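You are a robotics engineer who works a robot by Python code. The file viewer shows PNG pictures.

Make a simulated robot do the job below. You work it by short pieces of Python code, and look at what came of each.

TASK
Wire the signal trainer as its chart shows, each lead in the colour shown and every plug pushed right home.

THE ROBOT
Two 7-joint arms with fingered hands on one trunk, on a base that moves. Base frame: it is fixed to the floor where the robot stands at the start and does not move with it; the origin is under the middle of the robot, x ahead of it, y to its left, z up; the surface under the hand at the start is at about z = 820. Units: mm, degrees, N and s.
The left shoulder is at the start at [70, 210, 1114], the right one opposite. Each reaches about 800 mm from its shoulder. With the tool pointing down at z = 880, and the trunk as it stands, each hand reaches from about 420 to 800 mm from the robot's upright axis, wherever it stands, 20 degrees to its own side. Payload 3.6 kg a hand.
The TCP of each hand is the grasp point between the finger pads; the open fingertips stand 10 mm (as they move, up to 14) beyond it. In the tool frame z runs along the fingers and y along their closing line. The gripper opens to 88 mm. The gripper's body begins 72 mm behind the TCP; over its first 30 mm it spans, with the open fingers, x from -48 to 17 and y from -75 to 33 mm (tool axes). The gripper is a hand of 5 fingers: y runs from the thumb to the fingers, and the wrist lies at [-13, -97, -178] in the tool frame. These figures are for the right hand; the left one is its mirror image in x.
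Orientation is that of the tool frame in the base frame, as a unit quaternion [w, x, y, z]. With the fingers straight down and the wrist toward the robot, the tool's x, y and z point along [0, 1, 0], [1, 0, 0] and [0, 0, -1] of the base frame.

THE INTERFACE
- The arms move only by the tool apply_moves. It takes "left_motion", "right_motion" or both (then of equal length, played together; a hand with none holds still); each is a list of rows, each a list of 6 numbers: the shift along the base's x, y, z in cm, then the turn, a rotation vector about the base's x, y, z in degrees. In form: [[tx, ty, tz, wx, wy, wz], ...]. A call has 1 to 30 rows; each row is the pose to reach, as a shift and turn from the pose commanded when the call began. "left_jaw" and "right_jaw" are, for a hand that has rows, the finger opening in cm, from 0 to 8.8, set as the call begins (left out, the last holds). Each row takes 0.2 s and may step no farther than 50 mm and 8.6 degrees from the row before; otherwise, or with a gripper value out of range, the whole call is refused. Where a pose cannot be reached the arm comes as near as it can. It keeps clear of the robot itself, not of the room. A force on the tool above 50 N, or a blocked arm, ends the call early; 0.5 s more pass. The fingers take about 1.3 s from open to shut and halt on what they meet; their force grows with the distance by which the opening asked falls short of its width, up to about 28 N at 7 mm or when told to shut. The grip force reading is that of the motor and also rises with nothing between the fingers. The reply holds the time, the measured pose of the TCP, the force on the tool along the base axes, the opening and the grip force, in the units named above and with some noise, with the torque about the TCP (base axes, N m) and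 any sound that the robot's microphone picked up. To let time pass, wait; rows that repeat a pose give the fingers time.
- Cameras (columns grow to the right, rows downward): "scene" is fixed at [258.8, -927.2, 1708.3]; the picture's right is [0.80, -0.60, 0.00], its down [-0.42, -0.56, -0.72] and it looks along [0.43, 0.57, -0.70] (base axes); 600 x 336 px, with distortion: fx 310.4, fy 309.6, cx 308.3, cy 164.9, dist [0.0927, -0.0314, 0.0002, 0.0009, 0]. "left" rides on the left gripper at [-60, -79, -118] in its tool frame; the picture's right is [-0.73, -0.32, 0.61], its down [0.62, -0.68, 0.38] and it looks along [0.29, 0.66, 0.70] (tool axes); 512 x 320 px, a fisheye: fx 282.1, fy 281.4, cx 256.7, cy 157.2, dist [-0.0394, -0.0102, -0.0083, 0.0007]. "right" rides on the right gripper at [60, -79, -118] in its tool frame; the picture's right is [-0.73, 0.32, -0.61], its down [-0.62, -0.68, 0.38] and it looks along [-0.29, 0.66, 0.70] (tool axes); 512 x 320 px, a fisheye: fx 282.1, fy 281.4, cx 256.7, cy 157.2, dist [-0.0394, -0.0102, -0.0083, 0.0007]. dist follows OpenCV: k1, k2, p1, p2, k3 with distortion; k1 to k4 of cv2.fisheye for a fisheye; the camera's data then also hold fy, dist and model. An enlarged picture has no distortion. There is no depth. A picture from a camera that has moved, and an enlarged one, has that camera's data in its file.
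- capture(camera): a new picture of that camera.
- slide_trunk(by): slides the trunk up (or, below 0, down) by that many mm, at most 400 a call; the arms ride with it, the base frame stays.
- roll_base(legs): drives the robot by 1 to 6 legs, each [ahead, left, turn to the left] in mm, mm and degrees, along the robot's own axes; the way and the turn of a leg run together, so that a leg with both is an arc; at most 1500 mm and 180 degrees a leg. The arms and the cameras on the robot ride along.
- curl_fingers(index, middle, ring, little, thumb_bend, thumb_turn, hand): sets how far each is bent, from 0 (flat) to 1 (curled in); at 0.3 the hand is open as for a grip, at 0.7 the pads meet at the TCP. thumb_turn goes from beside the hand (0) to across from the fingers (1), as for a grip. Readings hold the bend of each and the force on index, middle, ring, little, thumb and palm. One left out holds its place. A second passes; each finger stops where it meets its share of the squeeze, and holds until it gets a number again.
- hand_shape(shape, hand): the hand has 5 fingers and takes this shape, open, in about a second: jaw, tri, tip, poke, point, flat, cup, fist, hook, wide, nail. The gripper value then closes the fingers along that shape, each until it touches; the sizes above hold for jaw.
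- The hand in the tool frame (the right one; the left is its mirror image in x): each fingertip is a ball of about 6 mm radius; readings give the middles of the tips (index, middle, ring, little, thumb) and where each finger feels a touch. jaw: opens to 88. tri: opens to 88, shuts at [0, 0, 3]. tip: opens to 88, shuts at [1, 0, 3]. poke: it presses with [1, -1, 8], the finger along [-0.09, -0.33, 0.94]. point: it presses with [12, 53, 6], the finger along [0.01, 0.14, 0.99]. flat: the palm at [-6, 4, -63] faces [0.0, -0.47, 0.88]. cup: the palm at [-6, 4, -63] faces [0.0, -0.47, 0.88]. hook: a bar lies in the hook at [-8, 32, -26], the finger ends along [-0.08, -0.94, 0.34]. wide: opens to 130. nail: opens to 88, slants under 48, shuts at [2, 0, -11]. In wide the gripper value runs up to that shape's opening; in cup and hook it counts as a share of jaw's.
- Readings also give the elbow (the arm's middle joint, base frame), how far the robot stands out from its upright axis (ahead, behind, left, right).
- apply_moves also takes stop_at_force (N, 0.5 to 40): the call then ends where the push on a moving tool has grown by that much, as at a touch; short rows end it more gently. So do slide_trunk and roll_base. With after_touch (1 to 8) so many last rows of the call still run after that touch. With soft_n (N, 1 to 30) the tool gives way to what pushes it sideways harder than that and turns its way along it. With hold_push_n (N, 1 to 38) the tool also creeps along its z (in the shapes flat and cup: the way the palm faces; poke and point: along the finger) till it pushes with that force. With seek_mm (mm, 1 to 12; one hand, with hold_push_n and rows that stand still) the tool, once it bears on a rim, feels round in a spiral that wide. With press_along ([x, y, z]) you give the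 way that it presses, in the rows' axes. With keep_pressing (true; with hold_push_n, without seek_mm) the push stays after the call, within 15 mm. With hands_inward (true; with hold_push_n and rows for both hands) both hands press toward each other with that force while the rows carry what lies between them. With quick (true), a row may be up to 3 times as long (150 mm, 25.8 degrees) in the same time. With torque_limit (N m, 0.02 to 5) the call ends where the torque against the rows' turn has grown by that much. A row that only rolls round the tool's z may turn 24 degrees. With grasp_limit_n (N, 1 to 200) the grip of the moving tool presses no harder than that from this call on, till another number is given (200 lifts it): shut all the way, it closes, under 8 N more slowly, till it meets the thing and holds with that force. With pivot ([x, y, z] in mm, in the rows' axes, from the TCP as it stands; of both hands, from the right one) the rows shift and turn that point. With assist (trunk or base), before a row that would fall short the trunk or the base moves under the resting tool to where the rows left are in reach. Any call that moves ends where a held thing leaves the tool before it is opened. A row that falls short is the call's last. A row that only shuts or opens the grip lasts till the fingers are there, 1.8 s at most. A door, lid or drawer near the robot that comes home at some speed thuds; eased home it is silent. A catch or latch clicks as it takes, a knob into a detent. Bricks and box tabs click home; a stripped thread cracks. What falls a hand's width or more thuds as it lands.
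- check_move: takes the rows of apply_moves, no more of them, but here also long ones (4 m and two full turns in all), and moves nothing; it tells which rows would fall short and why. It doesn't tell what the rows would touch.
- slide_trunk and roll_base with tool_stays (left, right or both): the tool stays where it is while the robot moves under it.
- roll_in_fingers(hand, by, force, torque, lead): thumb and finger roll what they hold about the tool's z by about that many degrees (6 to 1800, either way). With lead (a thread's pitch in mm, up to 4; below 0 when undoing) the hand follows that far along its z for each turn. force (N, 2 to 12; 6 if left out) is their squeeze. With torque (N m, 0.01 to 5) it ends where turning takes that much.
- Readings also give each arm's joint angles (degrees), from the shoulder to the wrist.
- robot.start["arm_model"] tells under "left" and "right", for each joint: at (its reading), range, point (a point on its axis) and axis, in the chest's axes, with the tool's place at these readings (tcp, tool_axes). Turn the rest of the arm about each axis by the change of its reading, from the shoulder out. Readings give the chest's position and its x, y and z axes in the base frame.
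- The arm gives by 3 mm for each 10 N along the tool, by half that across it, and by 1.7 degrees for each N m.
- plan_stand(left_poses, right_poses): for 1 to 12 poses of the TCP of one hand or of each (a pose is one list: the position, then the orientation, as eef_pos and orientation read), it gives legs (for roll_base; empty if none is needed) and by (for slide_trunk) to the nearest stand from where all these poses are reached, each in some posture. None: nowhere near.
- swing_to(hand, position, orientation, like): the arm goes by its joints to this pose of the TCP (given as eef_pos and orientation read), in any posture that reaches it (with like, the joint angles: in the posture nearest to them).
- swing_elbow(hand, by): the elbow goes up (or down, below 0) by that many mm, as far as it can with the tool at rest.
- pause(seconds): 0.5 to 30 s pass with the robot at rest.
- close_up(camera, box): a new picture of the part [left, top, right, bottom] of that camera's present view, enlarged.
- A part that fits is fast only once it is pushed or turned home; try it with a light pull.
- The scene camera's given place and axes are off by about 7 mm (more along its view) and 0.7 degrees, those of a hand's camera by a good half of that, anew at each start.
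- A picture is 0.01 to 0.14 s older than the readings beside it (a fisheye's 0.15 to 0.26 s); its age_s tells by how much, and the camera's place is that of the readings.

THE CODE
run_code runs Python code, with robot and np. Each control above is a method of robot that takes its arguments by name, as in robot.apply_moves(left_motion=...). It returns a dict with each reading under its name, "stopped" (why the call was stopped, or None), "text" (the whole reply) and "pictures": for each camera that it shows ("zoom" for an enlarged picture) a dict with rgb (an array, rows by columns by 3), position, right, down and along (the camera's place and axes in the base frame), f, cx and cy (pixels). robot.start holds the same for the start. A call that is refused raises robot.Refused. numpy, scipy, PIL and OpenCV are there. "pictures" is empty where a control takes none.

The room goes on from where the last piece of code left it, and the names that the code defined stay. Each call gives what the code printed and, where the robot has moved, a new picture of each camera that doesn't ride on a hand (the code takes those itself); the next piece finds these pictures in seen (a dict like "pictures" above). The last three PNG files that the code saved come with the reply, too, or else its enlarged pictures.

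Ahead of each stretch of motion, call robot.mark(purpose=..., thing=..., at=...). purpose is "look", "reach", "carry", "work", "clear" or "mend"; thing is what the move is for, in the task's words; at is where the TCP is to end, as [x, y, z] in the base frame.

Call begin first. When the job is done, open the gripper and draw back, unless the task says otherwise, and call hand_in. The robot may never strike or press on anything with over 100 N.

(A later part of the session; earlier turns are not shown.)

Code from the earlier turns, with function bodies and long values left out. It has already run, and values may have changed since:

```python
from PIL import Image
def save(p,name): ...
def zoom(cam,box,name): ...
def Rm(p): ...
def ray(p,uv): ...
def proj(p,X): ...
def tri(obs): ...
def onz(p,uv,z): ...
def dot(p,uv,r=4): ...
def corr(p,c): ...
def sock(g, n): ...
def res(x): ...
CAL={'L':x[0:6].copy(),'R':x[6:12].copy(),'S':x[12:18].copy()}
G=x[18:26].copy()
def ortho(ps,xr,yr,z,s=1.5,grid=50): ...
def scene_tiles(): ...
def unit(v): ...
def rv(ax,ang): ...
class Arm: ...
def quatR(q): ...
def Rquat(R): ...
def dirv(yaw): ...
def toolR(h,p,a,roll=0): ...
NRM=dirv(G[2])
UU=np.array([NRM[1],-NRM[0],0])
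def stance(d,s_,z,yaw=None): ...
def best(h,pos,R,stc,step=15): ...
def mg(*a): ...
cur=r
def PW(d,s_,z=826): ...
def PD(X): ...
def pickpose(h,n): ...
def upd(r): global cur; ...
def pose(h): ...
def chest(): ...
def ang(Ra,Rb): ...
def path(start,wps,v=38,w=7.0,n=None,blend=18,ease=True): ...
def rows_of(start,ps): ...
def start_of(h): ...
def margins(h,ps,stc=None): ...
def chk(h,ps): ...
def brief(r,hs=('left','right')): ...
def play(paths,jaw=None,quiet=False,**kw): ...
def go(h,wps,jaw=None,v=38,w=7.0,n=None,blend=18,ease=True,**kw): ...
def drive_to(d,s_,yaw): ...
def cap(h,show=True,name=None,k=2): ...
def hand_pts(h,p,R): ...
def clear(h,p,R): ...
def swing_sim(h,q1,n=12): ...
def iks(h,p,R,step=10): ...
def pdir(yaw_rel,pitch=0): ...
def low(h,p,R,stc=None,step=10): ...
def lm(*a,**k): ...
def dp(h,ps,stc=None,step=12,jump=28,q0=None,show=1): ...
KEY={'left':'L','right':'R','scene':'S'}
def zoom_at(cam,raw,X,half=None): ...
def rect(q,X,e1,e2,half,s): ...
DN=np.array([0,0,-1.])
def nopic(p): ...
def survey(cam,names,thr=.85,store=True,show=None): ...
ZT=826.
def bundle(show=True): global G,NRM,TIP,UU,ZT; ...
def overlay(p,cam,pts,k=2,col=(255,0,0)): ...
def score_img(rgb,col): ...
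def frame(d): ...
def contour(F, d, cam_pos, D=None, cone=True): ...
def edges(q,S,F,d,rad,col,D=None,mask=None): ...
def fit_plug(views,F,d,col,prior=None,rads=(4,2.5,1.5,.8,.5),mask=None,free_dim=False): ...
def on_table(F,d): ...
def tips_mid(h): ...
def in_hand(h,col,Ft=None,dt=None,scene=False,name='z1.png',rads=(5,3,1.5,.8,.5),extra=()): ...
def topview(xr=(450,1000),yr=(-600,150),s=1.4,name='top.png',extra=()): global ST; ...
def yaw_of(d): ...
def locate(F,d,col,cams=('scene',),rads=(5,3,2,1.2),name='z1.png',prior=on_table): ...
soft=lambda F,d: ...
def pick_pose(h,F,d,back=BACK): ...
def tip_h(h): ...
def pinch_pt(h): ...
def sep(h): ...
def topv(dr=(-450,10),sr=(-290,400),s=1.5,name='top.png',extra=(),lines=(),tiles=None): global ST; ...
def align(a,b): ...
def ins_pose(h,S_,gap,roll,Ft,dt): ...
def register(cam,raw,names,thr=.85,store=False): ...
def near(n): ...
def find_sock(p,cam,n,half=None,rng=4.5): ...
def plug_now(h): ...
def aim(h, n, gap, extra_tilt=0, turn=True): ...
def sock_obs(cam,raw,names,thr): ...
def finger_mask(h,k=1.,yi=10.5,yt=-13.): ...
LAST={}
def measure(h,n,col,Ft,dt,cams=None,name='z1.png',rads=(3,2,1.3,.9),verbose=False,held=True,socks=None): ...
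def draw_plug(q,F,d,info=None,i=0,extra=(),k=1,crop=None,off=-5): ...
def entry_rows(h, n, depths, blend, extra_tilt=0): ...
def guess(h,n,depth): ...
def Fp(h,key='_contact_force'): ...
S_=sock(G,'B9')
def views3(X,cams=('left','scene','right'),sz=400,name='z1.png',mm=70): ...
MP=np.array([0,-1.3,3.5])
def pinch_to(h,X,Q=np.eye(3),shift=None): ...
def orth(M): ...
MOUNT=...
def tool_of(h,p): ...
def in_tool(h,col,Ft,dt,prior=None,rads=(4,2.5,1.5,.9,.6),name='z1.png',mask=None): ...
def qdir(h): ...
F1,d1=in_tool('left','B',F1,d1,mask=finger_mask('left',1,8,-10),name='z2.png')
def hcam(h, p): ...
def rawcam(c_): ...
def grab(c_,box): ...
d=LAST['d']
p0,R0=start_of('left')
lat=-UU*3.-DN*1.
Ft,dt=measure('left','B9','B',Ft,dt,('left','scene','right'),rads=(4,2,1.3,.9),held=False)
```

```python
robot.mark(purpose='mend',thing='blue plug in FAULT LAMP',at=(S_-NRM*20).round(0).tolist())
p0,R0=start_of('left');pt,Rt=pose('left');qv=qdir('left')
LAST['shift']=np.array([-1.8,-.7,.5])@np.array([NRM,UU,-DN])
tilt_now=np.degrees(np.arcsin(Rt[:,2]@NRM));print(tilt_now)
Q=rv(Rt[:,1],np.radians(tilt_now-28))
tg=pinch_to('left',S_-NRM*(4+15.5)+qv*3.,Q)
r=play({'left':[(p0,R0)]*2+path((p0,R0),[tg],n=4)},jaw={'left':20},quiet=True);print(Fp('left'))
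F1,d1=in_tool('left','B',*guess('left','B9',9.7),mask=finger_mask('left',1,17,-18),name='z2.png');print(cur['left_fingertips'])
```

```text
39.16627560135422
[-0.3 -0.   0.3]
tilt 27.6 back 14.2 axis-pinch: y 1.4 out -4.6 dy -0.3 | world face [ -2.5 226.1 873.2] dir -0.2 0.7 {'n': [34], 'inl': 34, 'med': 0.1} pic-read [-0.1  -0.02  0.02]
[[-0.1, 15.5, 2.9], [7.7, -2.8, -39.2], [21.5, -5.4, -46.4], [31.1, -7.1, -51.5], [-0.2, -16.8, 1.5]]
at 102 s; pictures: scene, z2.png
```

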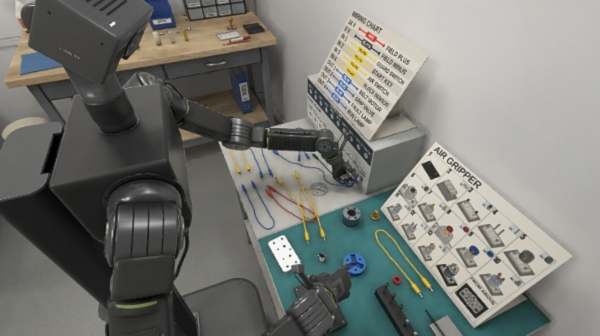

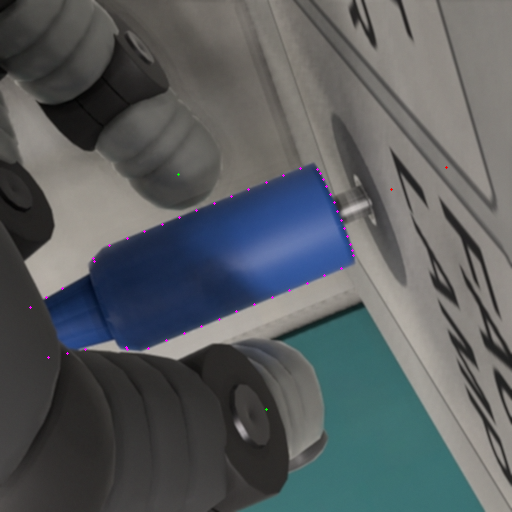

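```python
robot.mark(purpose='work',thing='blue plug into FAULT LAMP',at=(S_-NRM*15).round(0).tolist())
p0,R0=start_of('left');qv=qdir('left');p1=p0-qv*1.+R0[:,1]*.7
r=play({'left':[(p1,R0)]*7},jaw={'left':0},grasp_limit_n=8,quiet=True)
def Fq(h):
    f=np.array(cur.get(h+'_mean force',cur[h+'_contact_force']));return np.array([f@NRM,f@qdir(h),f@pose(h)[1][:,1]]).round(1)
print('F(n,q,y)',Fq('left'),cur['left_finger forces'],cur['left_fingertips'][::4],cur.get('left_touch'))
r=play({'left':[(p1+NRM*x-qv*x*.15,R0) for x in (1.5,3,4.5,6,7,7,7)]},stop_at_force=14);print('F(n,q,y)',Fq('left'),cur['left_finger forces'],cur['left_fingertips'][::4],(pose('left')[0]-p0)@NRM)
F1,d1=in_tool('left','B',F1,d1,mask=finger_mask('left'),name='z2.png')
```

```text
F(n,q,y) [ 0.   0.2 -0.4] [2.9, 0.0, 0.0, 0.0, 2.9, 0.0] [[-1.0, 5.2, 3.3], [0.0, -13.5, 1.8]] [[-2.5, 1.9, 1.4], None, None, None, [-0.1, -9.2, -0.8]]
t 105.7 stopped=None
 left pos [855.3, -408.0, 871.4] F [-7.0, -2.3, -0.7] M [0.03, 0.02, -0.02] w 5.2 grip 7.6 q [39.2, 15.1, -36.4, 60.6, 41.9, -59.0, 135.5]
 >left_mean force: [-6.74, -2.63, -1.05]
 >left_touch: [[-2.1, 3.0, 1.6], -, -, -, [0.5, -8.5, -1.3]]
 >right_mean force: [0.16, -0.07, -0.31]
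 >left joints allow a turn about the tool's z of: [130.0, -40.0]
F(n,q,y) [-6.1  3.9 -0.9] [6.5, 0.1, 0.0, 0.0, 6.7, 0.0] [[-1.0, 5.2, 3.3], [2.1, -10.9, 1.7]] 6.62214170508185
tilt 31.2 back 9.7 axis-pinch: y 0.4 out -5.3 dy -0.1 | world face [ -1.5 224.3 872.9] dir 2.9 -1.3 {'n': [25], 'inl': 24, 'med': 0.2} pic-read [-0.21  0.33 -0.18]
at 106 s; pictures: scene, z2.png
```

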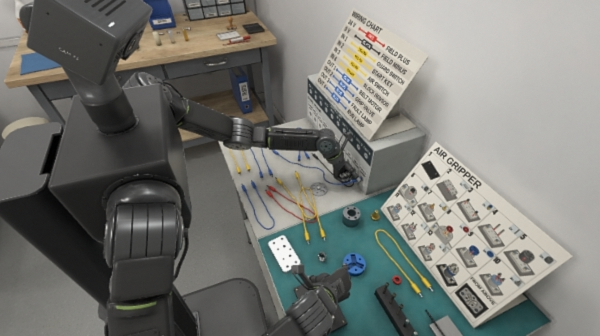

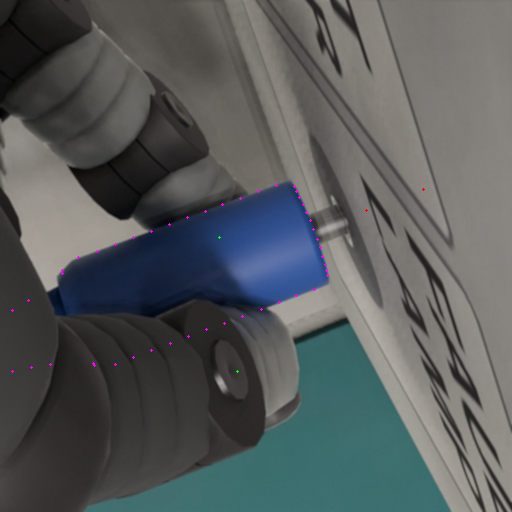

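```python
p0,R0=start_of('left')
r=play({'left':[(p0+qv*1.1,R0)]+[(p0+qv*2.2,R0)]*3},quiet=True);print('F(n,q,y)',Fq('left'),cur['left_finger forces'],cur['left_fingertips'][::4],cur.get('left_touch'),[l for l in r['text'].split('\n') if 'heard' in l])
F1,d1=in_tool('left','B',F1,d1,mask=finger_mask('left'),name='z2.png')
```

```text
F(n,q,y) [-5.8  3.1 -1.5] [6.4, 0.1, 0.1, 0.0, 6.9, 0.0] [[-1.0, 5.2, 3.3], [1.1, -11.2, 2.3]] [[-2.2, 2.1, 0.4], None, None, None, [0.2, -7.6, -1.3]] []
tilt 31.1 back 8.5 axis-pinch: y 0.1 out -5.8 dy -0.6 | world face [ -2.  226.2 874.2] dir 2.9 -0.8 {'n': [24], 'inl': 23, 'med': 0.23} pic-read [-0.18  0.31 -0.17]
at 107 s; pictures: scene, z2.png
```

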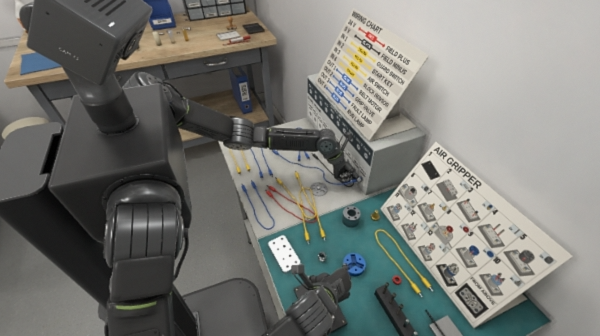

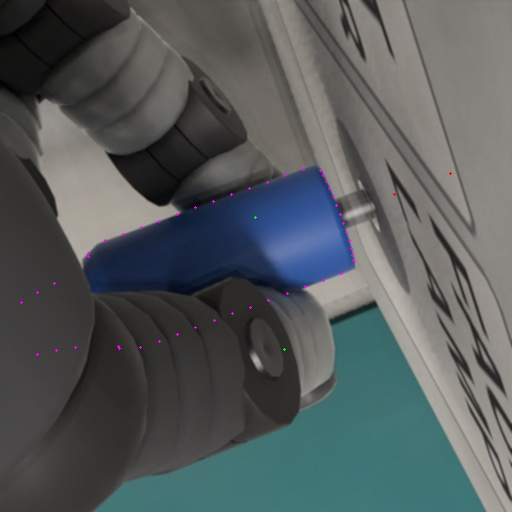

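```python
robot.mark(purpose='mend',thing='blue plug in FAULT LAMP',at=(S_-NRM*24).round(0).tolist())
p0,R0=start_of('left');qv=qdir('left')
tg=(p0-NRM*12-qv*3.6,R0)
r=play({'left':[(p0-NRM*1,R0)]*2+path((p0-NRM*1,R0),[tg],n=3)},jaw={'left':17},quiet=True);print(Fq('left'))
F1,d1=in_tool('left','B',*guess('left','B9',9.7),mask=finger_mask('left',1,15,-16),name='z2.png');print(cur['left_fingertips'][::4])
```

```text
[-0.2 -0.5  0.6]
tilt 30.2 back 19.8 axis-pinch: y -0.7 out -1.4 dy -0.2 | world face [ -2.4 225.5 873.3] dir 2.0 -0.6 {'n': [35], 'inl': 34, 'med': 0.15} pic-read [-0.29  0.22 -0.1 ]
[[-0.2, 14.6, 3.8], [-0.1, -15.0, 2.9]]
at 108 s; pictures: scene, z2.png
```

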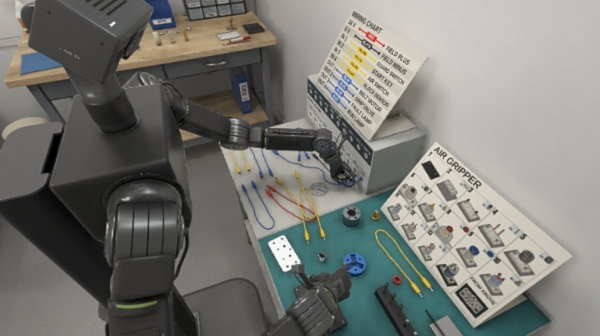

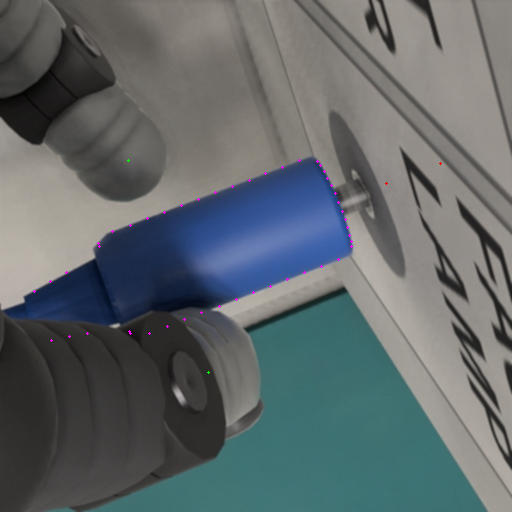

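```python
robot.mark(purpose='work',thing='blue plug into FAULT LAMP',at=(S_-NRM*18).round(0).tolist())
def st(h): print('t',cur['time'],'F(n,q,y)',Fq(h),'ff',cur[h+'_finger forces'][::4],'grip',cur[h+'_finger_force'],cur[h+'_fingertips'][::4],[a for a in cur.get(h+'_touch',[]) if a],[l for l in cur['text'].split('\n') if 'heard' in l],cur['stopped'] or '')
p0,R0=start_of('left');p1=p0+qv*.4-R0[:,1]*.5
r=play({'left':[(p1,R0)]*9},jaw={'left':0},grasp_limit_n=14,quiet=True);st('left')
if abs(Fq('left')[1])<2:
    for x in (3,6):
        r=play({'left':[(p1+NRM*(x-1.5),R0)]+[(p1+NRM*x,R0)]*2},quiet=True);st('left')
F1,d1=in_tool('left','B',F1,d1,mask=finger_mask('left'),name='z2.png')
```

```text
t 111.0 F(n,q,y) [-0.1  0.6 -0.5] ff [6.3, 6.6] grip 6.4 [[-0.9, 6.4, 2.8], [0.4, -13.7, 2.4]] [[-1.7, 3.1, 1.7], [-0.1, -8.3, 1.5]] [] 
t 112.2 F(n,q,y) [-3.4  0.9 -0.6] ff [13.2, 13.6] grip 13.7 [[-0.9, 6.4, 2.8], [0.8, -12.2, 1.8]] [[-0.9, 2.7, 2.2], [1.0, -8.1, 1.9]] [] 
t 113.1 F(n,q,y) [-10.3   2.3   0.6] ff [13.3, 12.5] grip 13.9 [[-0.4, 6.7, 4.2], [2.0, -10.8, 2.0]] [[-1.1, 3.9, 4.1], [1.8, -6.8, 1.2]] [] 
tilt 30.0 back 17.1 axis-pinch: y 0.8 out -2.7 dy -1.2 | world face [ -1.1 224.7 872.7] dir 2.4 0.3 {'n': [31], 'inl': 30, 'med': 0.24} pic-read [-0.15  0.21 -0.11]
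at 113 s; pictures: scene, z2.png
```

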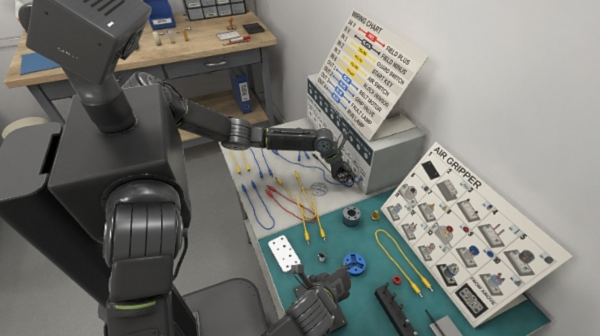

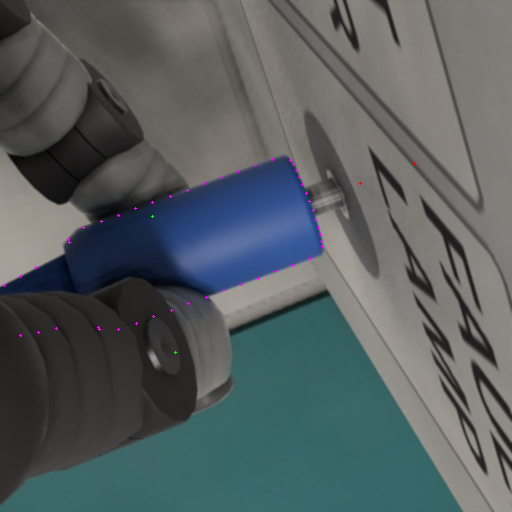

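```python
p0,R0=start_of('left');p1=p0+qv*.8
r=play({'left':[(p1,R0)]*6},jaw={'left':0},grasp_limit_n=22,quiet=True);st('left')
for k in range(3):
    f=Fq('left');p1=p1+NRM*2+qv*np.clip(f[1]*.35,-1,1)+R0[:,1]*np.clip(f[2]*.3,-1,1)
    r=play({'left':[(p1,R0)]*3},quiet=True);st('left')
    if abs(Fq('left')[1])>5 or Fq('left')[0]<-17 or r['stopped']: break
F1,d1=in_tool('left','B',F1,d1,mask=finger_mask('left'),name='z2.png')
```

```text
t 114.3 F(n,q,y) [-10.4   0.3  -0.1] ff [21.5, 20.6] grip 21.4 [[-1.1, 6.2, 2.9], [2.6, -10.2, 2.3]] [[-0.7, 4.3, 3.1], [1.7, -5.9, 1.3]] [] 
t 115.0 F(n,q,y) [-11.3   0.2  -0.5] ff [21.2, 20.8] grip 21.7 [[-1.1, 6.2, 2.9], [2.6, -10.2, 2.3]] [[-0.6, 3.0, 3.2], [1.0, -7.1, 0.9]] [] 
t 116.1 F(n,q,y) [-8.9  5.6 -3.3] ff [20.6, 19.7] grip 22.0 [[-0.3, 4.2, 2.7], [2.0, -7.6, 1.4]] [[-2.3, 3.8, -2.1], [-0.4, -5.7, -3.8]] [] 
tilt 31.8 back 13.2 axis-pinch: y 1.8 out -7.7 dy -1.5 | world face [ -0.4 223.9 873.4] dir 4.1 -0.5 {'n': [30], 'inl': 29, 'med': 0.15} pic-read [ 0.18  0.21 -0.14]
at 116 s; pictures: scene, z2.png
```

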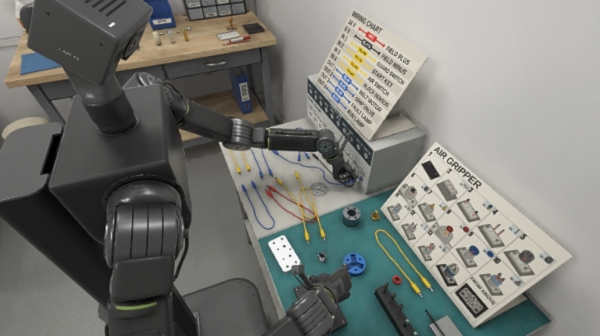

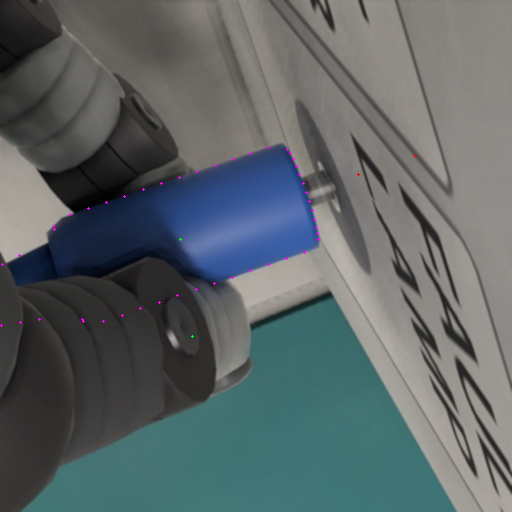

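```python
robot.mark(purpose='mend',thing='blue plug in FAULT LAMP',at=(S_-NRM*36).round(0).tolist())
p0,R0=start_of('left');pt,Rt=pose('left');qv=qdir('left')
Q=rv(Rt[:,1],np.radians(np.degrees(np.arcsin(Rt[:,2]@NRM))-23))
tg=pinch_to('left',S_-NRM*(4+26.4+6.5)+qv*0.,Q)
r=play({'left':[(p0-NRM*2,R0)]*3+path((p0-NRM*2,R0),[tg],n=4)},jaw={'left':17},quiet=True);print(Fq('left'))
F1,d1=in_tool('left','B',*guess('left','B9',9.7),mask=finger_mask('left',1,15,-16),name='z2.png');print(cur['left_fingertips'][::4])
Ft,dt=measure('left','B9','B',F1,d1,('left','scene','right'),rads=(2,1.3,.9),held=False)
```

```text
[-0.3  0.8  0.6]
tilt 25.3 back 31.2 axis-pinch: y 0.6 out 2.5 dy -1.1 | world face [ -2.  225.6 875.3] dir 2.3 -0.1 {'n': [46], 'inl': 44, 'med': 0.09} pic-read [-0.01 -0.22  0.13]
[[-0.5, 14.4, 2.5], [0.2, -14.8, 3.6]]
tip-socket (n,right,up) [9.78 0.13 0.33] sd [0.15 0.16 0.22] dir (right,up) 2.0 0.2 face -3.9 tilt 24.9 back 31.0 off [1.07 0.23 2.32] shift [-1.98 -1.35 -0.08] [36, 42, 41] med 0.23
at 118 s; pictures: scene, z2.png, z1.png
```

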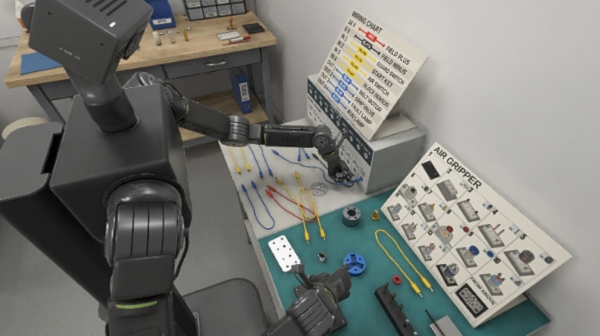

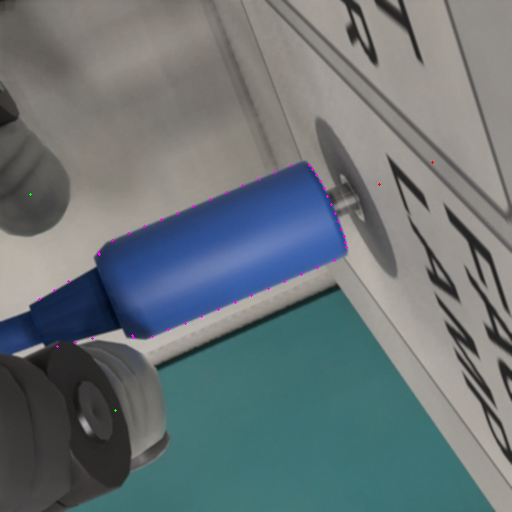

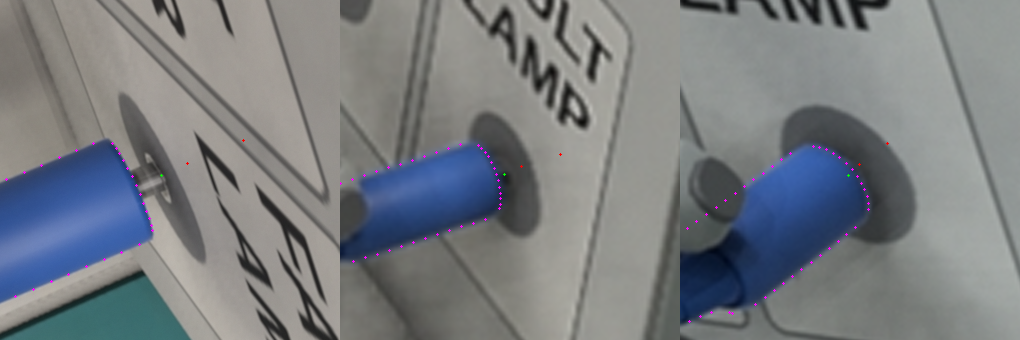

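```python
robot.mark(purpose='work',thing='blue plug into FAULT LAMP',at=(S_-NRM*30).round(0).tolist())
p0,R0=start_of('left');qv=qdir('left');p1=p0+qv*3.6+R0[:,1]*.5-NRM*1
r=play({'left':[(p1,R0)]*2},quiet=True)
F1,d1=in_tool('left','B',F1-pose('left')[1].T@qv*3.6,d1,mask=finger_mask('left',1,15,-16),name=None)
r=play({'left':[(p1,R0)]*6},jaw={'left':0},grasp_limit_n=16,quiet=True);st('left')
for k in range(5):
    f=Fq('left');p1=p1+NRM*3
    r=play({'left':[(p1,R0)]*2},quiet=True);st('left')
    if abs(Fq('left')[1])>4.5 or Fq('left')[0]<-18 or r['stopped']: break
F1,d1=in_tool('left','B',F1,d1,mask=finger_mask('left',1,8,-10),name='z2.png')
```

```text
tilt 24.6 back 32.8 axis-pinch: y 0.6 out 0.2 dy -1.1 | world face [ -2.2 225.4 874.6] dir 1.9 0.2 {'n': [47], 'inl': 45, 'med': 0.12} pic-read [-0.06  0.14 -0.07]
t 121.2 F(n,q,y) [-0.1 -0.4 -0.3] ff [5.8, 6.3] grip 5.1 [[-1.5, 5.0, 3.1], [1.3, -8.2, 3.6]] [[-0.6, 2.4, 5.4], [1.7, -4.9, 4.5]] [] 
t 122.3 F(n,q,y) [-4.8 -1.7 -0.6] ff [7.3, 7.0] grip 5.4 [[-2.5, 3.1, 4.5], [2.4, -8.6, 2.9]] [[-2.0, 3.1, 4.9], [2.2, -5.8, 4.8]] [] 
t 122.9 F(n,q,y) [-10.2  -2.5  -0.2] ff [10.5, 6.9] grip 5.3 [[-2.5, 3.1, 4.5], [2.4, -9.2, 2.9]] [[-1.6, 1.8, 4.9], [3.5, -4.0, 4.5]] [] 
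t 123.5 F(n,q,y) [-14.1  -2.4   0.8] ff [13.2, 6.7] grip 4.5 [[-1.0, 4.4, 3.3], [3.5, -8.2, 3.4]] [[-2.7, 3.1, 5.4], [3.0, -4.2, 5.2]] [] 
t 124.1 F(n,q,y) [-14.2  -7.1   0.5] ff [10.1, 12.6] grip 4.9 [[-2.4, 6.4, 3.4], [8.3, -8.2, 2.8]] [[-1.0, 2.6, 5.9], [7.5, -4.5, 3.7]] [] 
tilt 18.7 back 21.8 axis-pinch: y 1.2 out 5.7 dy -2.6 | world face [ -0.5 224.2 872.9] dir -2.4 4.2 {'n': [25], 'inl': 24, 'med': 0.13} pic-read [-0.37  0.31 -0.11]
at 124 s; pictures: scene, z2.png
```

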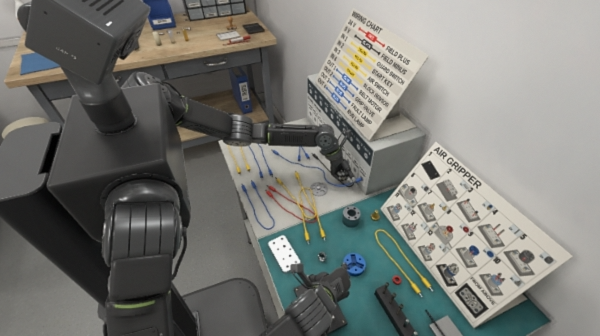

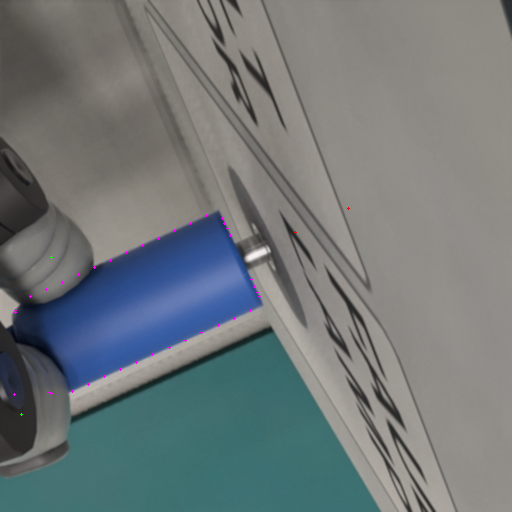

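```python
robot.mark(purpose='work',thing='blue plug in FAULT LAMP, light pull',at=(S_-NRM*20).round(0).tolist())
p0,R0=start_of('left')
r=play({'left':[(p0-NRM*3,R0),(p0-NRM*5,R0),(p0-NRM*5,R0)]},jaw={'left':17},quiet=True);st('left')
F1,d1=in_tool('left','B',*guess('left','B9',9.7),mask=finger_mask('left',1,15,-16),name=None)
def recentre(h,F1,d1,back,out=0.,y=.5):
    # commanded pose that puts the pinch 'back' mm behind the face, measured in the hand camera's frame
    pc,Rc_=start_of(h);Rt=pose(h)[1];sg=1 if h=='right' else -1;qv=unit(np.cross(d1,[0,1,0]))*sg
    return pc+Rt@(F1-d1*back-qv*out-np.array([0,y,0])-MP),Rc_
tg=recentre('left',F1,d1,15,-.5)
r=go('left',[tg],n=3,quiet=True)
F1,d1=in_tool('left','B',*guess('left','B9',9.7),mask=finger_mask('left',1,15,-16),name=None)
p1,R0=start_of('left')
r=play({'left':[(p1,R0)]*9},jaw={'left':0},grasp_limit_n=10,quiet=True);st('left')
for k in range(4):
    p1=p1-NRM*1.3;r=play({'left':[(p1,R0)]*3},quiet=True);st('left')
    if Fq('left')[0]>5: break
Ft,dt=measure('left','B9','B',F1,d1,('left','scene','right'),rads=(3,2,1.3,.9))
```

```text
t 125.3 F(n,q,y) [-0.3  0.9  0.4] ff [0.0, 0.1] grip 0.1 [[0.1, 14.9, 3.6], [-0.6, -15.8, 2.1]] [] [] 
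tilt 22.8 back 20.4 axis-pinch: y 1.9 out -1.0 dy -1.0 | world face [ -1.6 223.9 872.9] dir 0.3 0.9 {'n': [38], 'inl': 38, 'med': 0.14} pic-read [-0.09  0.14 -0.07]
tilt 22.8 back 15.9 axis-pinch: y 0.4 out 0.8 dy -1.1 | world face [ -1.4 225.5 873. ] dir 0.4 0.9 {'n': [31], 'inl': 30, 'med': 0.16} pic-read [-0.65  0.2   0.  ]
t 129.0 F(n,q,y) [ 0.5 -0.4 -0.6] ff [9.0, 10.0] grip 10.1 [[-0.3, 7.5, 2.6], [-0.4, -12.1, 1.6]] [[-0.5, 4.7, 3.0], [0.1, -7.7, 3.2]] [] 
t 129.8 F(n,q,y) [ 7.9  0.2 -1.9] ff [8.3, 9.5] grip 10.1 [[-0.3, 7.5, 2.6], [-3.3, -11.6, 3.4]] [[-1.3, 2.5, 3.3], [-2.9, -8.2, 3.6]] [] 
tip-socket (n,right,up) [10.3   0.05  0.21] sd [0.19 0.23 0.31] dir (right,up) 1.0 1.4 face -3.4 tilt 23.4 back 18.1 off [-0.42  0.12 -0.96] shift [-0.27 -0.21  0.56] [29, 36, 37] med 0.25
at 130 s; pictures: scene, z1.png
```

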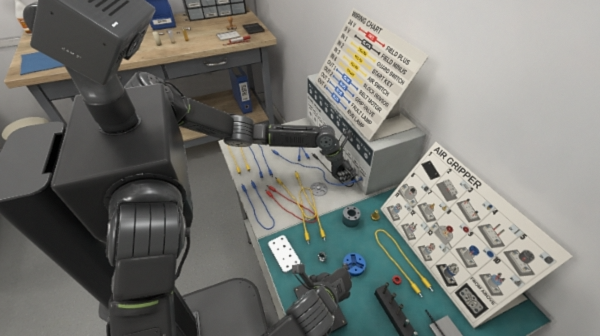

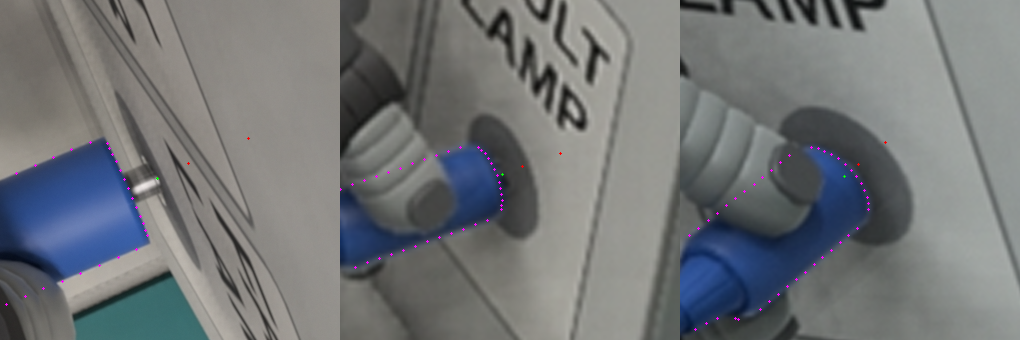

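```python
def push_pose(h,n,a,roll,dist=36): 
    R=toolR(h,NRM,a,roll);return sock(G,n)-NRM*dist-R@MP,R
for a in (60,70,80,90):
    print(a,[(ro,lm('left',*push_pose('left','B9',a,ro)),clear('left',*push_pose('left','B9',a,ro))[0]) for ro in (45,60,75,90,105,120,135)])
for ro in (75,90,105,120):
    b=low('left',*push_pose('left','B9',82,ro));print(ro,None if b is None else (b[1].round(0),b[2].round(0)))
print([lm('left',*push_pose('left','B%d'%i,82,95)) for i in range(10)],[lm('left',*push_pose('left','T%d'%i,82,95)) for i in range(10)])
save({'rgb':np.zeros((4,4,3))},'z0.png')
```

```text
60 [(45, 14, 27), (60, 26, 25), (75, 40, 21), (90, 53, 17), (105, 55, 10), (120, 54, 2), (135, 33, -2)]
70 [(45, 11, 20), (60, 20, 21), (75, 31, 20), (90, 44, 17), (105, 54, 12), (120, 54, 7), (135, 52, 5)]
80 [(45, 14, 12), (60, 20, 14), (75, 27, 18), (90, 35, 17), (105, 46, 14), (120, 53, 12), (135, 53, 12)]
90 [(45, 10, 4), (60, 17, 8), (75, 23, 15), (90, 29, 17), (105, 36, 16), (120, 46, 17), (135, 52, 20)]
75 (array([  24.,    9.,  -42.,   75.,  -21.,  -54., -139.]), array([ 212.,  239., -271.]))
90 (array([  22.,   12.,  -40.,   78.,  -13.,  -46., -134.]), array([ 204.,  254., -273.]))
105 (array([  30.,   22.,  -56.,   78.,   -6.,  -36., -108.]), array([ 227.,  304., -247.]))
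120 (array([ 46.,  30., -85.,  77., -21., -28., -56.]), array([ 272.,  338., -192.]))
[41, 40, 65, 69, 63, 55, 49, 44, 40, 37] [25, 21, 17, 38, 45, 42, 37, 32, 27, 21]
at 130 s; pictures: none, as the robot has not moved
```

```python
A_=35.;BACK=17.
def pinch_pt(h): return np.array([0.,-.5,3.4])
def PDdir(yaw_rel): return dirv(G[2]+yaw_rel)
Fp2,dp2=locate(PW(-150,-8,ZT),PDdir(-117),'B',('scene','right'),name='z1.png')
Fp1,dp1=locate(PW(-109,-3,ZT),PDdir(-92),'B',('scene','right'),name='z2.png')
robot.mark(purpose='clear',thing='blue plug in FAULT LAMP',at=PW(-70,190,910).round(0).tolist())
p0,R0=start_of('left');qv=qdir('left')
r=play({'left':[(p0+NRM*1.5,R0)]*2},jaw={'left':28},quiet=True);st('left')
pp,RR=pick_pose('left',Fp2,dp2)
W=[(p0-qv*30-NRM*12,R0),(p0-qv*60-NRM*50+[0,0,30],toolR('left',pdir(-20),32,45)),(pp+[0,0,70],toolR('left',pdir(-100),35,8)),(pp+[0,0,12],RR)]
ps=path(start_of('left'),W);print(len(ps),[clear('left',*p) for p in ps[:4]]);t=chk('left',ps);print(t[:100])
```

```text
F [ 763.01 -153.32  826.21] panel [-151.69   -6.94  826.21] yaw -125.3 pitch -0.1 {'n': [42, 41], 'inl': 80, 'med': 0.97}
F [ 803.33 -164.78  826.4 ] panel [-109.93   -3.32  826.4 ] yaw -102.4 pitch -0.5 {'n': [42, 40], 'inl': 61, 'med': 0.87}
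t 130.8 F(n,q,y) [ 0.8  1.  -0.4] ff [0.0, 0.0] grip 0.0 [[0.6, 16.4, 2.9], [-2.0, -19.3, 2.6]] [] [] 
21 [(38, 15), (53, 29), (68, 42), (83, 55)]
every row is in reach
left fingertips at the last pose, as now bent (base frame): [[788.0, -150.0, 8
at 131 s; pictures: scene, z1.png, z2.png
```

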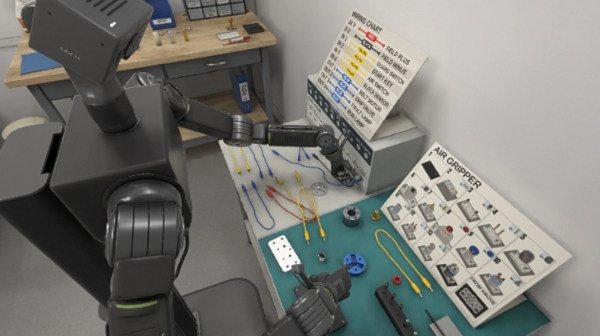

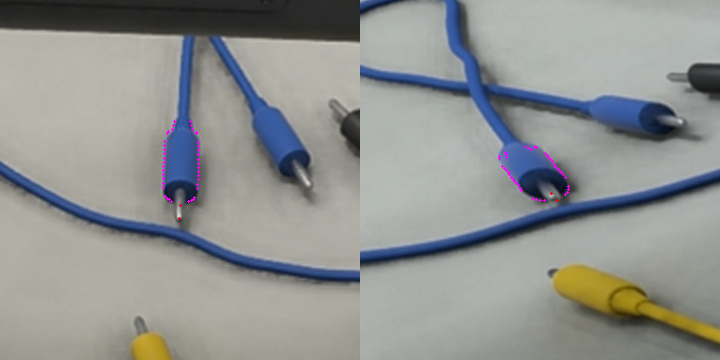

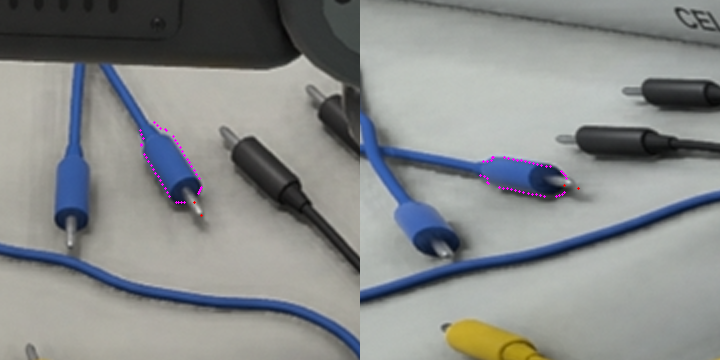

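```python
def refine(h,F,d,col,name='z1.png',rads=(4,2.5,1.5,.8),prior=None):
    raw=rawcam(h);q=corr(zoom_at(h,raw,F-d*12,1.25),CAL[KEY[h]]);w=cur[h+'_width']/2+6.5
    F2,d2,info=fit_plug([q],F,d,col,prior or (lambda F,d:np.array([(F[2]-ZT)/.6,d[2]/.04])),rads=rads,mask=finger_mask(h,1,w,-w))
    print('moved by',F2-F,'yaw %.1f -> %.1f pitch %.1f'%(yaw_of(d),yaw_of(d2),np.degrees(d2[2])),{k:info[k] for k in('n','inl','med')})
    if name: Image.fromarray(draw_plug(q,F2,d2,info,crop=420)).save(name)
    return F2,d2,info
def pinch_down(h,F,d,back=None,side=0.):
    pp,RR=pick_pose(h,F,d,back or BACK);pp=pp+RR[:,1]*side;pt,Rt=pose(h);pc,Rc_=start_of(h);off=pc-pt;off[2]=0;z0=pt[2]-pp[2]
    Rn=RR@Rt.T@Rc_ if ang(RR,Rt)>2 else Rc_
    r=play({h:[(pp+off+[0,0,z],Rn) for z in [max(z0-4,7),4,2,0,-1.5,-3,-4.5]]},stop_at_force=3,quiet=True);print('tips',tip_h(h)[::4],cur.get(h+'_touch'),bool(r['stopped']))
    return r
def close_on(h,n=8,lim=5):
    p0,R0=start_of(h);r=play({h:[(p0,R0)]*n},jaw={h:0},grasp_limit_n=lim,hold_push_n=3,press_along=[0,0,-1],quiet=True);st(h);print('tips',tip_h(h)[::4])
def nominal(h,a=None,back=None):
    a=np.radians(a or A_);sg=1 if h=='right' else -1;dt=np.array([sg*np.cos(a),0,np.sin(a)]);return MP+[0,.8,0]+dt*(back or BACK),dt
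def held(h,col,Ft=None,dt=None,name='z1.png',rads=(3.5,2,1.2,.7)):
    if Ft is None: Ft,dt=nominal(h)
    def prior(F,d):
        pt,Rt=pose(h);Fl,dl=Rt.T@(F-pt),Rt.T@d;c=Fl+dl*((MP-Fl)@dl);return np.r_[(c-MP-[0,.8,0])/2.,dl[1]/.08]
    return in_tool(h,col,Ft,dt,prior,rads,name,finger_mask(h))
robot.mark(purpose='reach',thing='second blue lead, first plug',at=pp.round(0).tolist())
r=play({'left':ps},jaw={'left':25})
Fp2,dp2,_=refine('left',Fp2,dp2,'B')
```

```text
t 136.1 stopped=None
 left pos [775.5, -138.6, 840.8] F [-1.2, 0.1, 0.1] M [-0.04, 0.0, 0.01] w 24.9 grip 0.1 q [26.2, 45.9, -31.6, 54.8, 108.9, -58.7, -39.2]
 >left joints allow a turn about the tool's z of: [20.0, -130.0]
moved by [ 2.46 -2.85 -0.31] yaw -125.3 -> -125.9 pitch -0.3 {'n': [34], 'inl': 34, 'med': 0.16}
at 136 s; pictures: scene, z1.png
```

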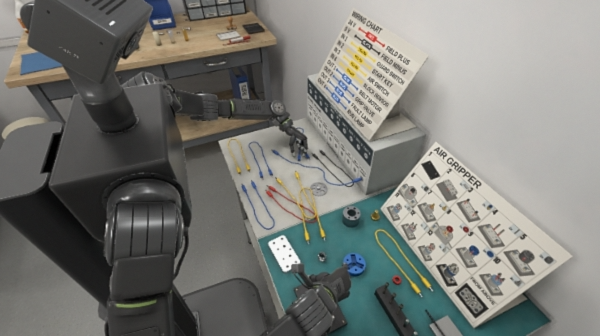

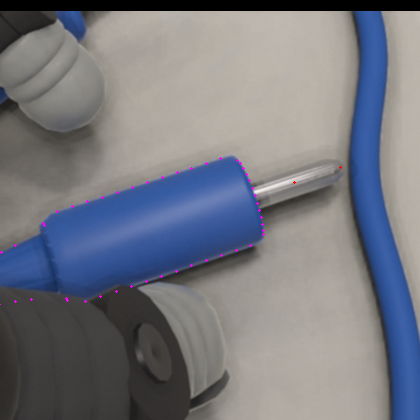

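```python
pinch_down('left',Fp2,dp2);close_on('left')
robot.mark(purpose='carry',thing='second blue lead, first plug to BELT MOTOR',at=(sock(G,'B8')-NRM*45).round(0).tolist())
p0,R0=start_of('left');r=play({'left':[(p0+[0,0,z],R0) for z in (5,13,24)]},quiet=True);st('left')
Ft,dt=held('left','B')
```

```text
tips [8.9, 9.6] [None, None, None, None, [4.8, -19.5, 8.4]] True
t 140.5 F(n,q,y) [-0.2  2.7 -0.2] ff [3.6, 6.2] grip 4.9 [[-1.1, 6.7, 2.8], [-0.9, -13.7, 1.6]] [[0.1, 3.1, 3.9], [1.7, -11.0, 4.8]] [] 
tips [8.5, 9.5]
t 141.6 F(n,q,y) [-0.1  0.4  0. ] ff [2.2, 2.1] grip 3.1 [[-1.4, 7.5, 3.3], [-0.1, -13.0, 1.5]] [[0.0, 3.3, 3.3], [0.9, -8.2, 2.6]] [] 
tilt 32.1 back 15.4 axis-pinch: y 0.3 out 1.9 dy -3.0 | world face [-147.5   -6.8  847.7] dir 50.8 2.8 {'n': [27], 'inl': 27, 'med': 0.16} pic-read [ 0.24  0.22 -0.  ]
at 142 s; pictures: scene, z1.png
```

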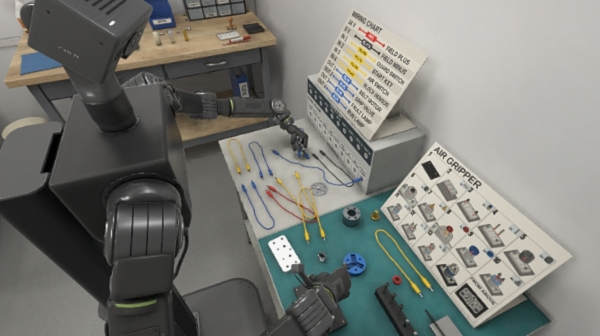

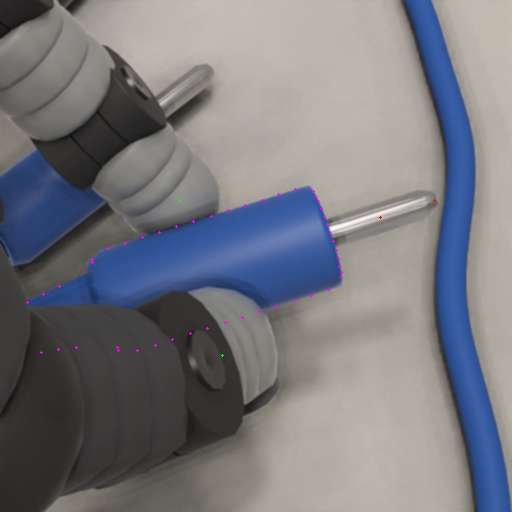

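```python
p0,R0=start_of('left')
Rh=toolR('left',pdir(-75,72),33,5)
W1=[(PW(-150,-60,960),toolR('left',pdir(-100,15),33,3)),(PW(-155,-135,1180),toolR('left',pdir(-80,60),33,5)),(PW(-158,-150,1298),Rh)]
ROLL=66;pre=ins_pose('left',sock(G,'B8'),12,ROLL,Ft,dt)
W2=[(PW(-158,-148,1262),Rh),(PW(-155,-30,1140),toolR('left',pdir(-55,50),33,25)),(PW(-125,90,1010),toolR('left',pdir(-25,22),33,50)),(pre[0]-NRM*24+[0,0,14]-UU*8,pre[1]),pre]
ps1=path((p0,R0),W1,v=34,w=6.5);ps2=path(ps1[-1],W2,v=28,w=6)
t=chk('left',W1+W2);print(len(ps1),len(ps2),t[:200])
if t.startswith('every'):
    r=play({'left':ps1},jaw={'left':0},grasp_limit_n=5,quiet=True);st('left')
    zoom('scene',[170,10,370,200],'z2')
```

```text
16 23 every row is in reach
left fingertips at the last pose, as now bent (base frame): [[840.0, -348.0, 868.0], [814.0, -313.0, 894.0], [799.0, -312.0, 895.0], [787.0, -312.0, 897.0], [838.0, -355.0, 887.0
t 146.0 F(n,q,y) [0.3 0.7 0.3] ff [2.9, 2.9] grip 3.1 [[-1.3, 7.5, 2.7], [-0.1, -13.0, 1.5]] [[-0.9, 3.4, 3.9], [-0.3, -7.8, 3.8]] [] 
z2 (332, 600, 3) {'position': array([ 258.8, -927.2, 1708.3]), 'right': array([ 0.8, -0.6,  0. ]), 'down': array([-0.42, -0.56, -0.72]), 'along': array([ 0.43,  0.57, -0.7 ]), 'f': 550.2, 'cx': 366.1, 'cy': 269.6, 'age_s': 0.052}
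at 147 s; pictures: scene, z2.png
```

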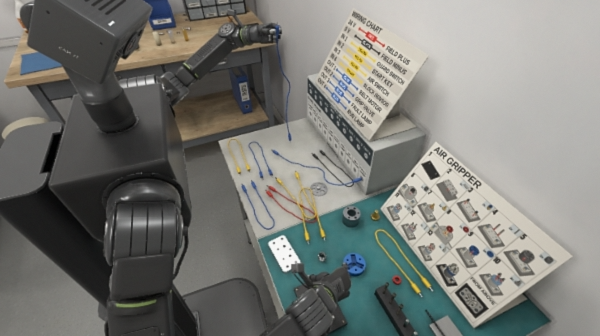

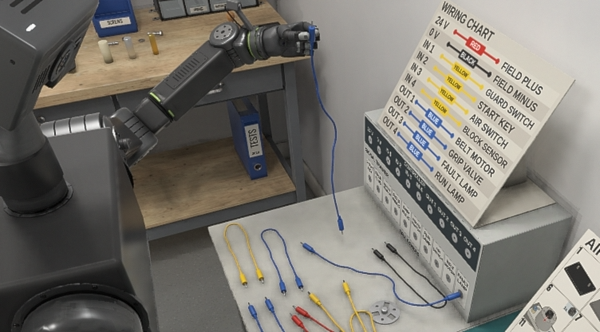

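```python
Ft,dt=held('left','B',Ft,dt,name=None)
def safe_pre(h,n,gap,roll,Ft,dt):
    p,R=ins_pose(h,sock(G,n),gap,roll,Ft,dt);print('cam clearance',round(-PD(p+R@MOUNT[h][0])[0]));return p,R
pre=safe_pre('left','B8',12,ROLL,Ft,dt)
W2[-2:]=[(pre[0]-NRM*24+[0,0,14]-UU*8,pre[1]),pre];ps2=path(start_of('left'),W2,v=28,w=6)
r=play({'left':ps2},quiet=True);st('left');print(cur['left_joint angles'])
Ft,dt=measure('left','B8','B',Ft,dt,('left','scene','right'),rads=(4,3,2,1.3,.9),verbose=True)
topv()
```

```text
tilt 25.3 back 15.6 axis-pinch: y 0.4 out 3.4 dy -1.7 | world face [-154.7 -142.5 1314. ] dir 10.4 56.3 {'n': [28], 'inl': 26, 'med': 0.45} pic-read [0.35 0.17 0.17]
cam clearance 37
t 154.1 F(n,q,y) [-1.  -0.7 -0.9] ff [0.1, 0.0] grip 1.5 [[-1.7, 2.7, 4.1], [0.6, -8.4, 2.6]] [] [] stopped in row 17 (left hand): the held thing left the tool; the commanded pose is now the measured one
[15.3, 58.9, -27.3, 111.5, 56.9, -43.8, 124.5]
left B6 0.99(1.2,0.4) B7 0.99(0.9,0.3) B8 0.99(1.0,0.5) B9 0.85(0.8,0.6) T6 0.98(0.7,0.3) T7 0.98(0.7,0.4) T8 0.98(0.6,0.5) T9 0.98(0.6,0.6)
scene B6 0.97(0.1,0.1) B7 0.97(0.0,0.1) B8 0.97(0.1,0.1) T6 0.96(0.0,-0.1) T7 0.96(-0.0,0.0) T8 0.97(0.1,0.0) T9 0.97(0.1,-0.0)
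right B6 0.97(-0.1,0.8) B7 0.97(-0.2,0.8) B8 0.98(-0.2,0.7) T6 0.97(-0.2,0.5) T7 0.97(-0.1,0.5) T8 0.98(-0.0,0.5) T9 0.98(-0.0,0.5)
tip-socket (n,right,up) [-98.78 -74.31 146.24] sd [8.53 6.28 5.69] dir (right,up) 19.7 23.6 face -110.3 tilt 30.2 back 15.6 off [ 0. -0.  0.] shift [-0.43 -0.16  0.27] [0, 0, 0] med 0.00
at 154 s; pictures: scene, z1.png, top.png
```

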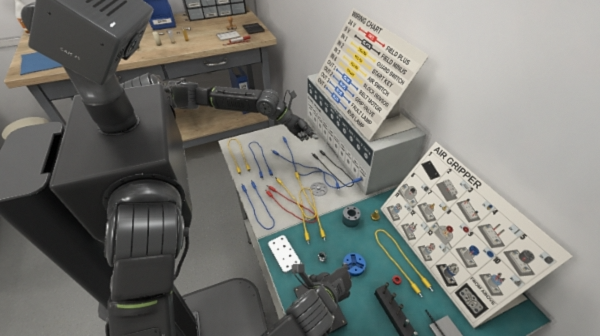

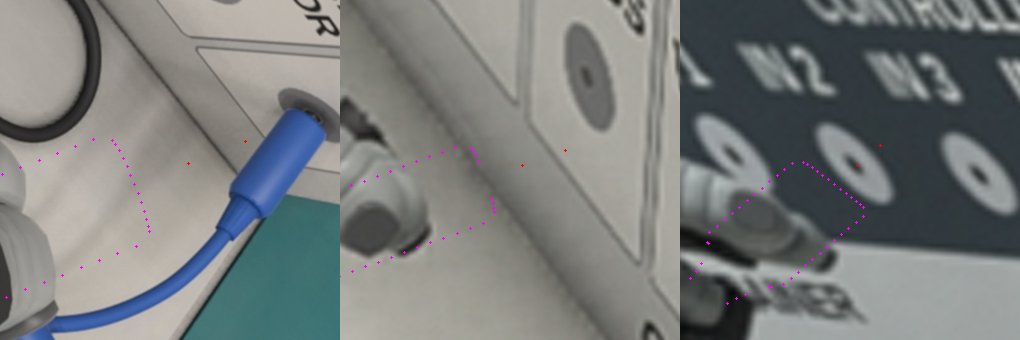

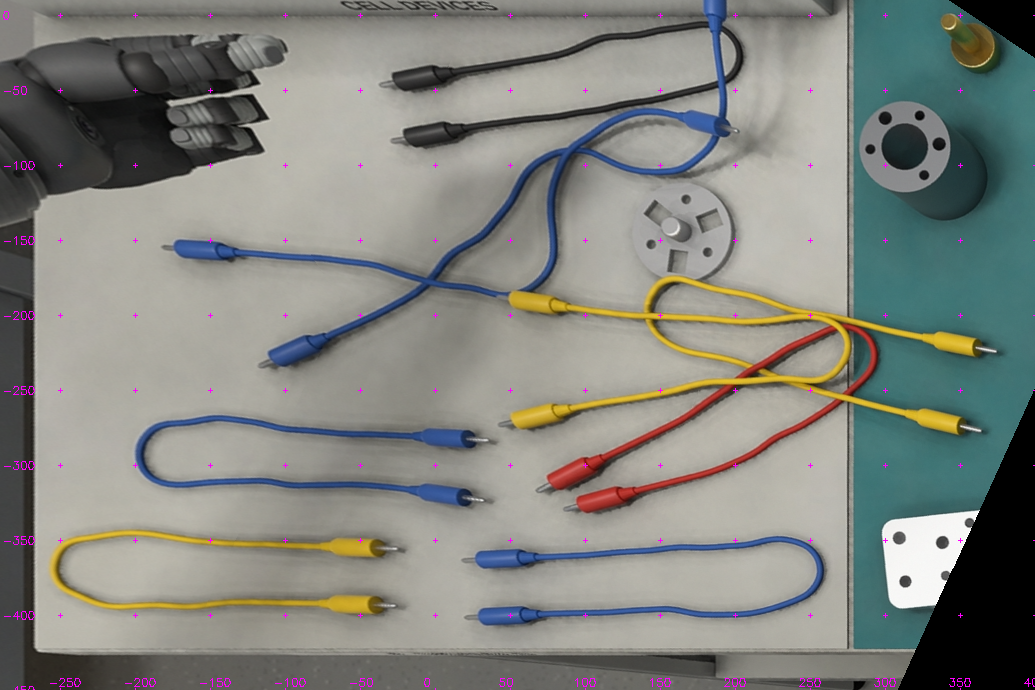

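```python
Fd,dd=locate(PW(-75,190,ZT),PDdir(-103),'B',('scene','right','left'),name='z2.png',prior=soft)
views3(PW(-85,180,830),sz=450,mm=140)
```

```text
F [ 800.12 -363.76  825.95] panel [-75.41 192.67 825.95] yaw -119.5 pitch 14.6 {'n': [41, 10, 0], 'inl': 49, 'med': 0.6}
at 154 s; pictures: z2.png, z1.png
```

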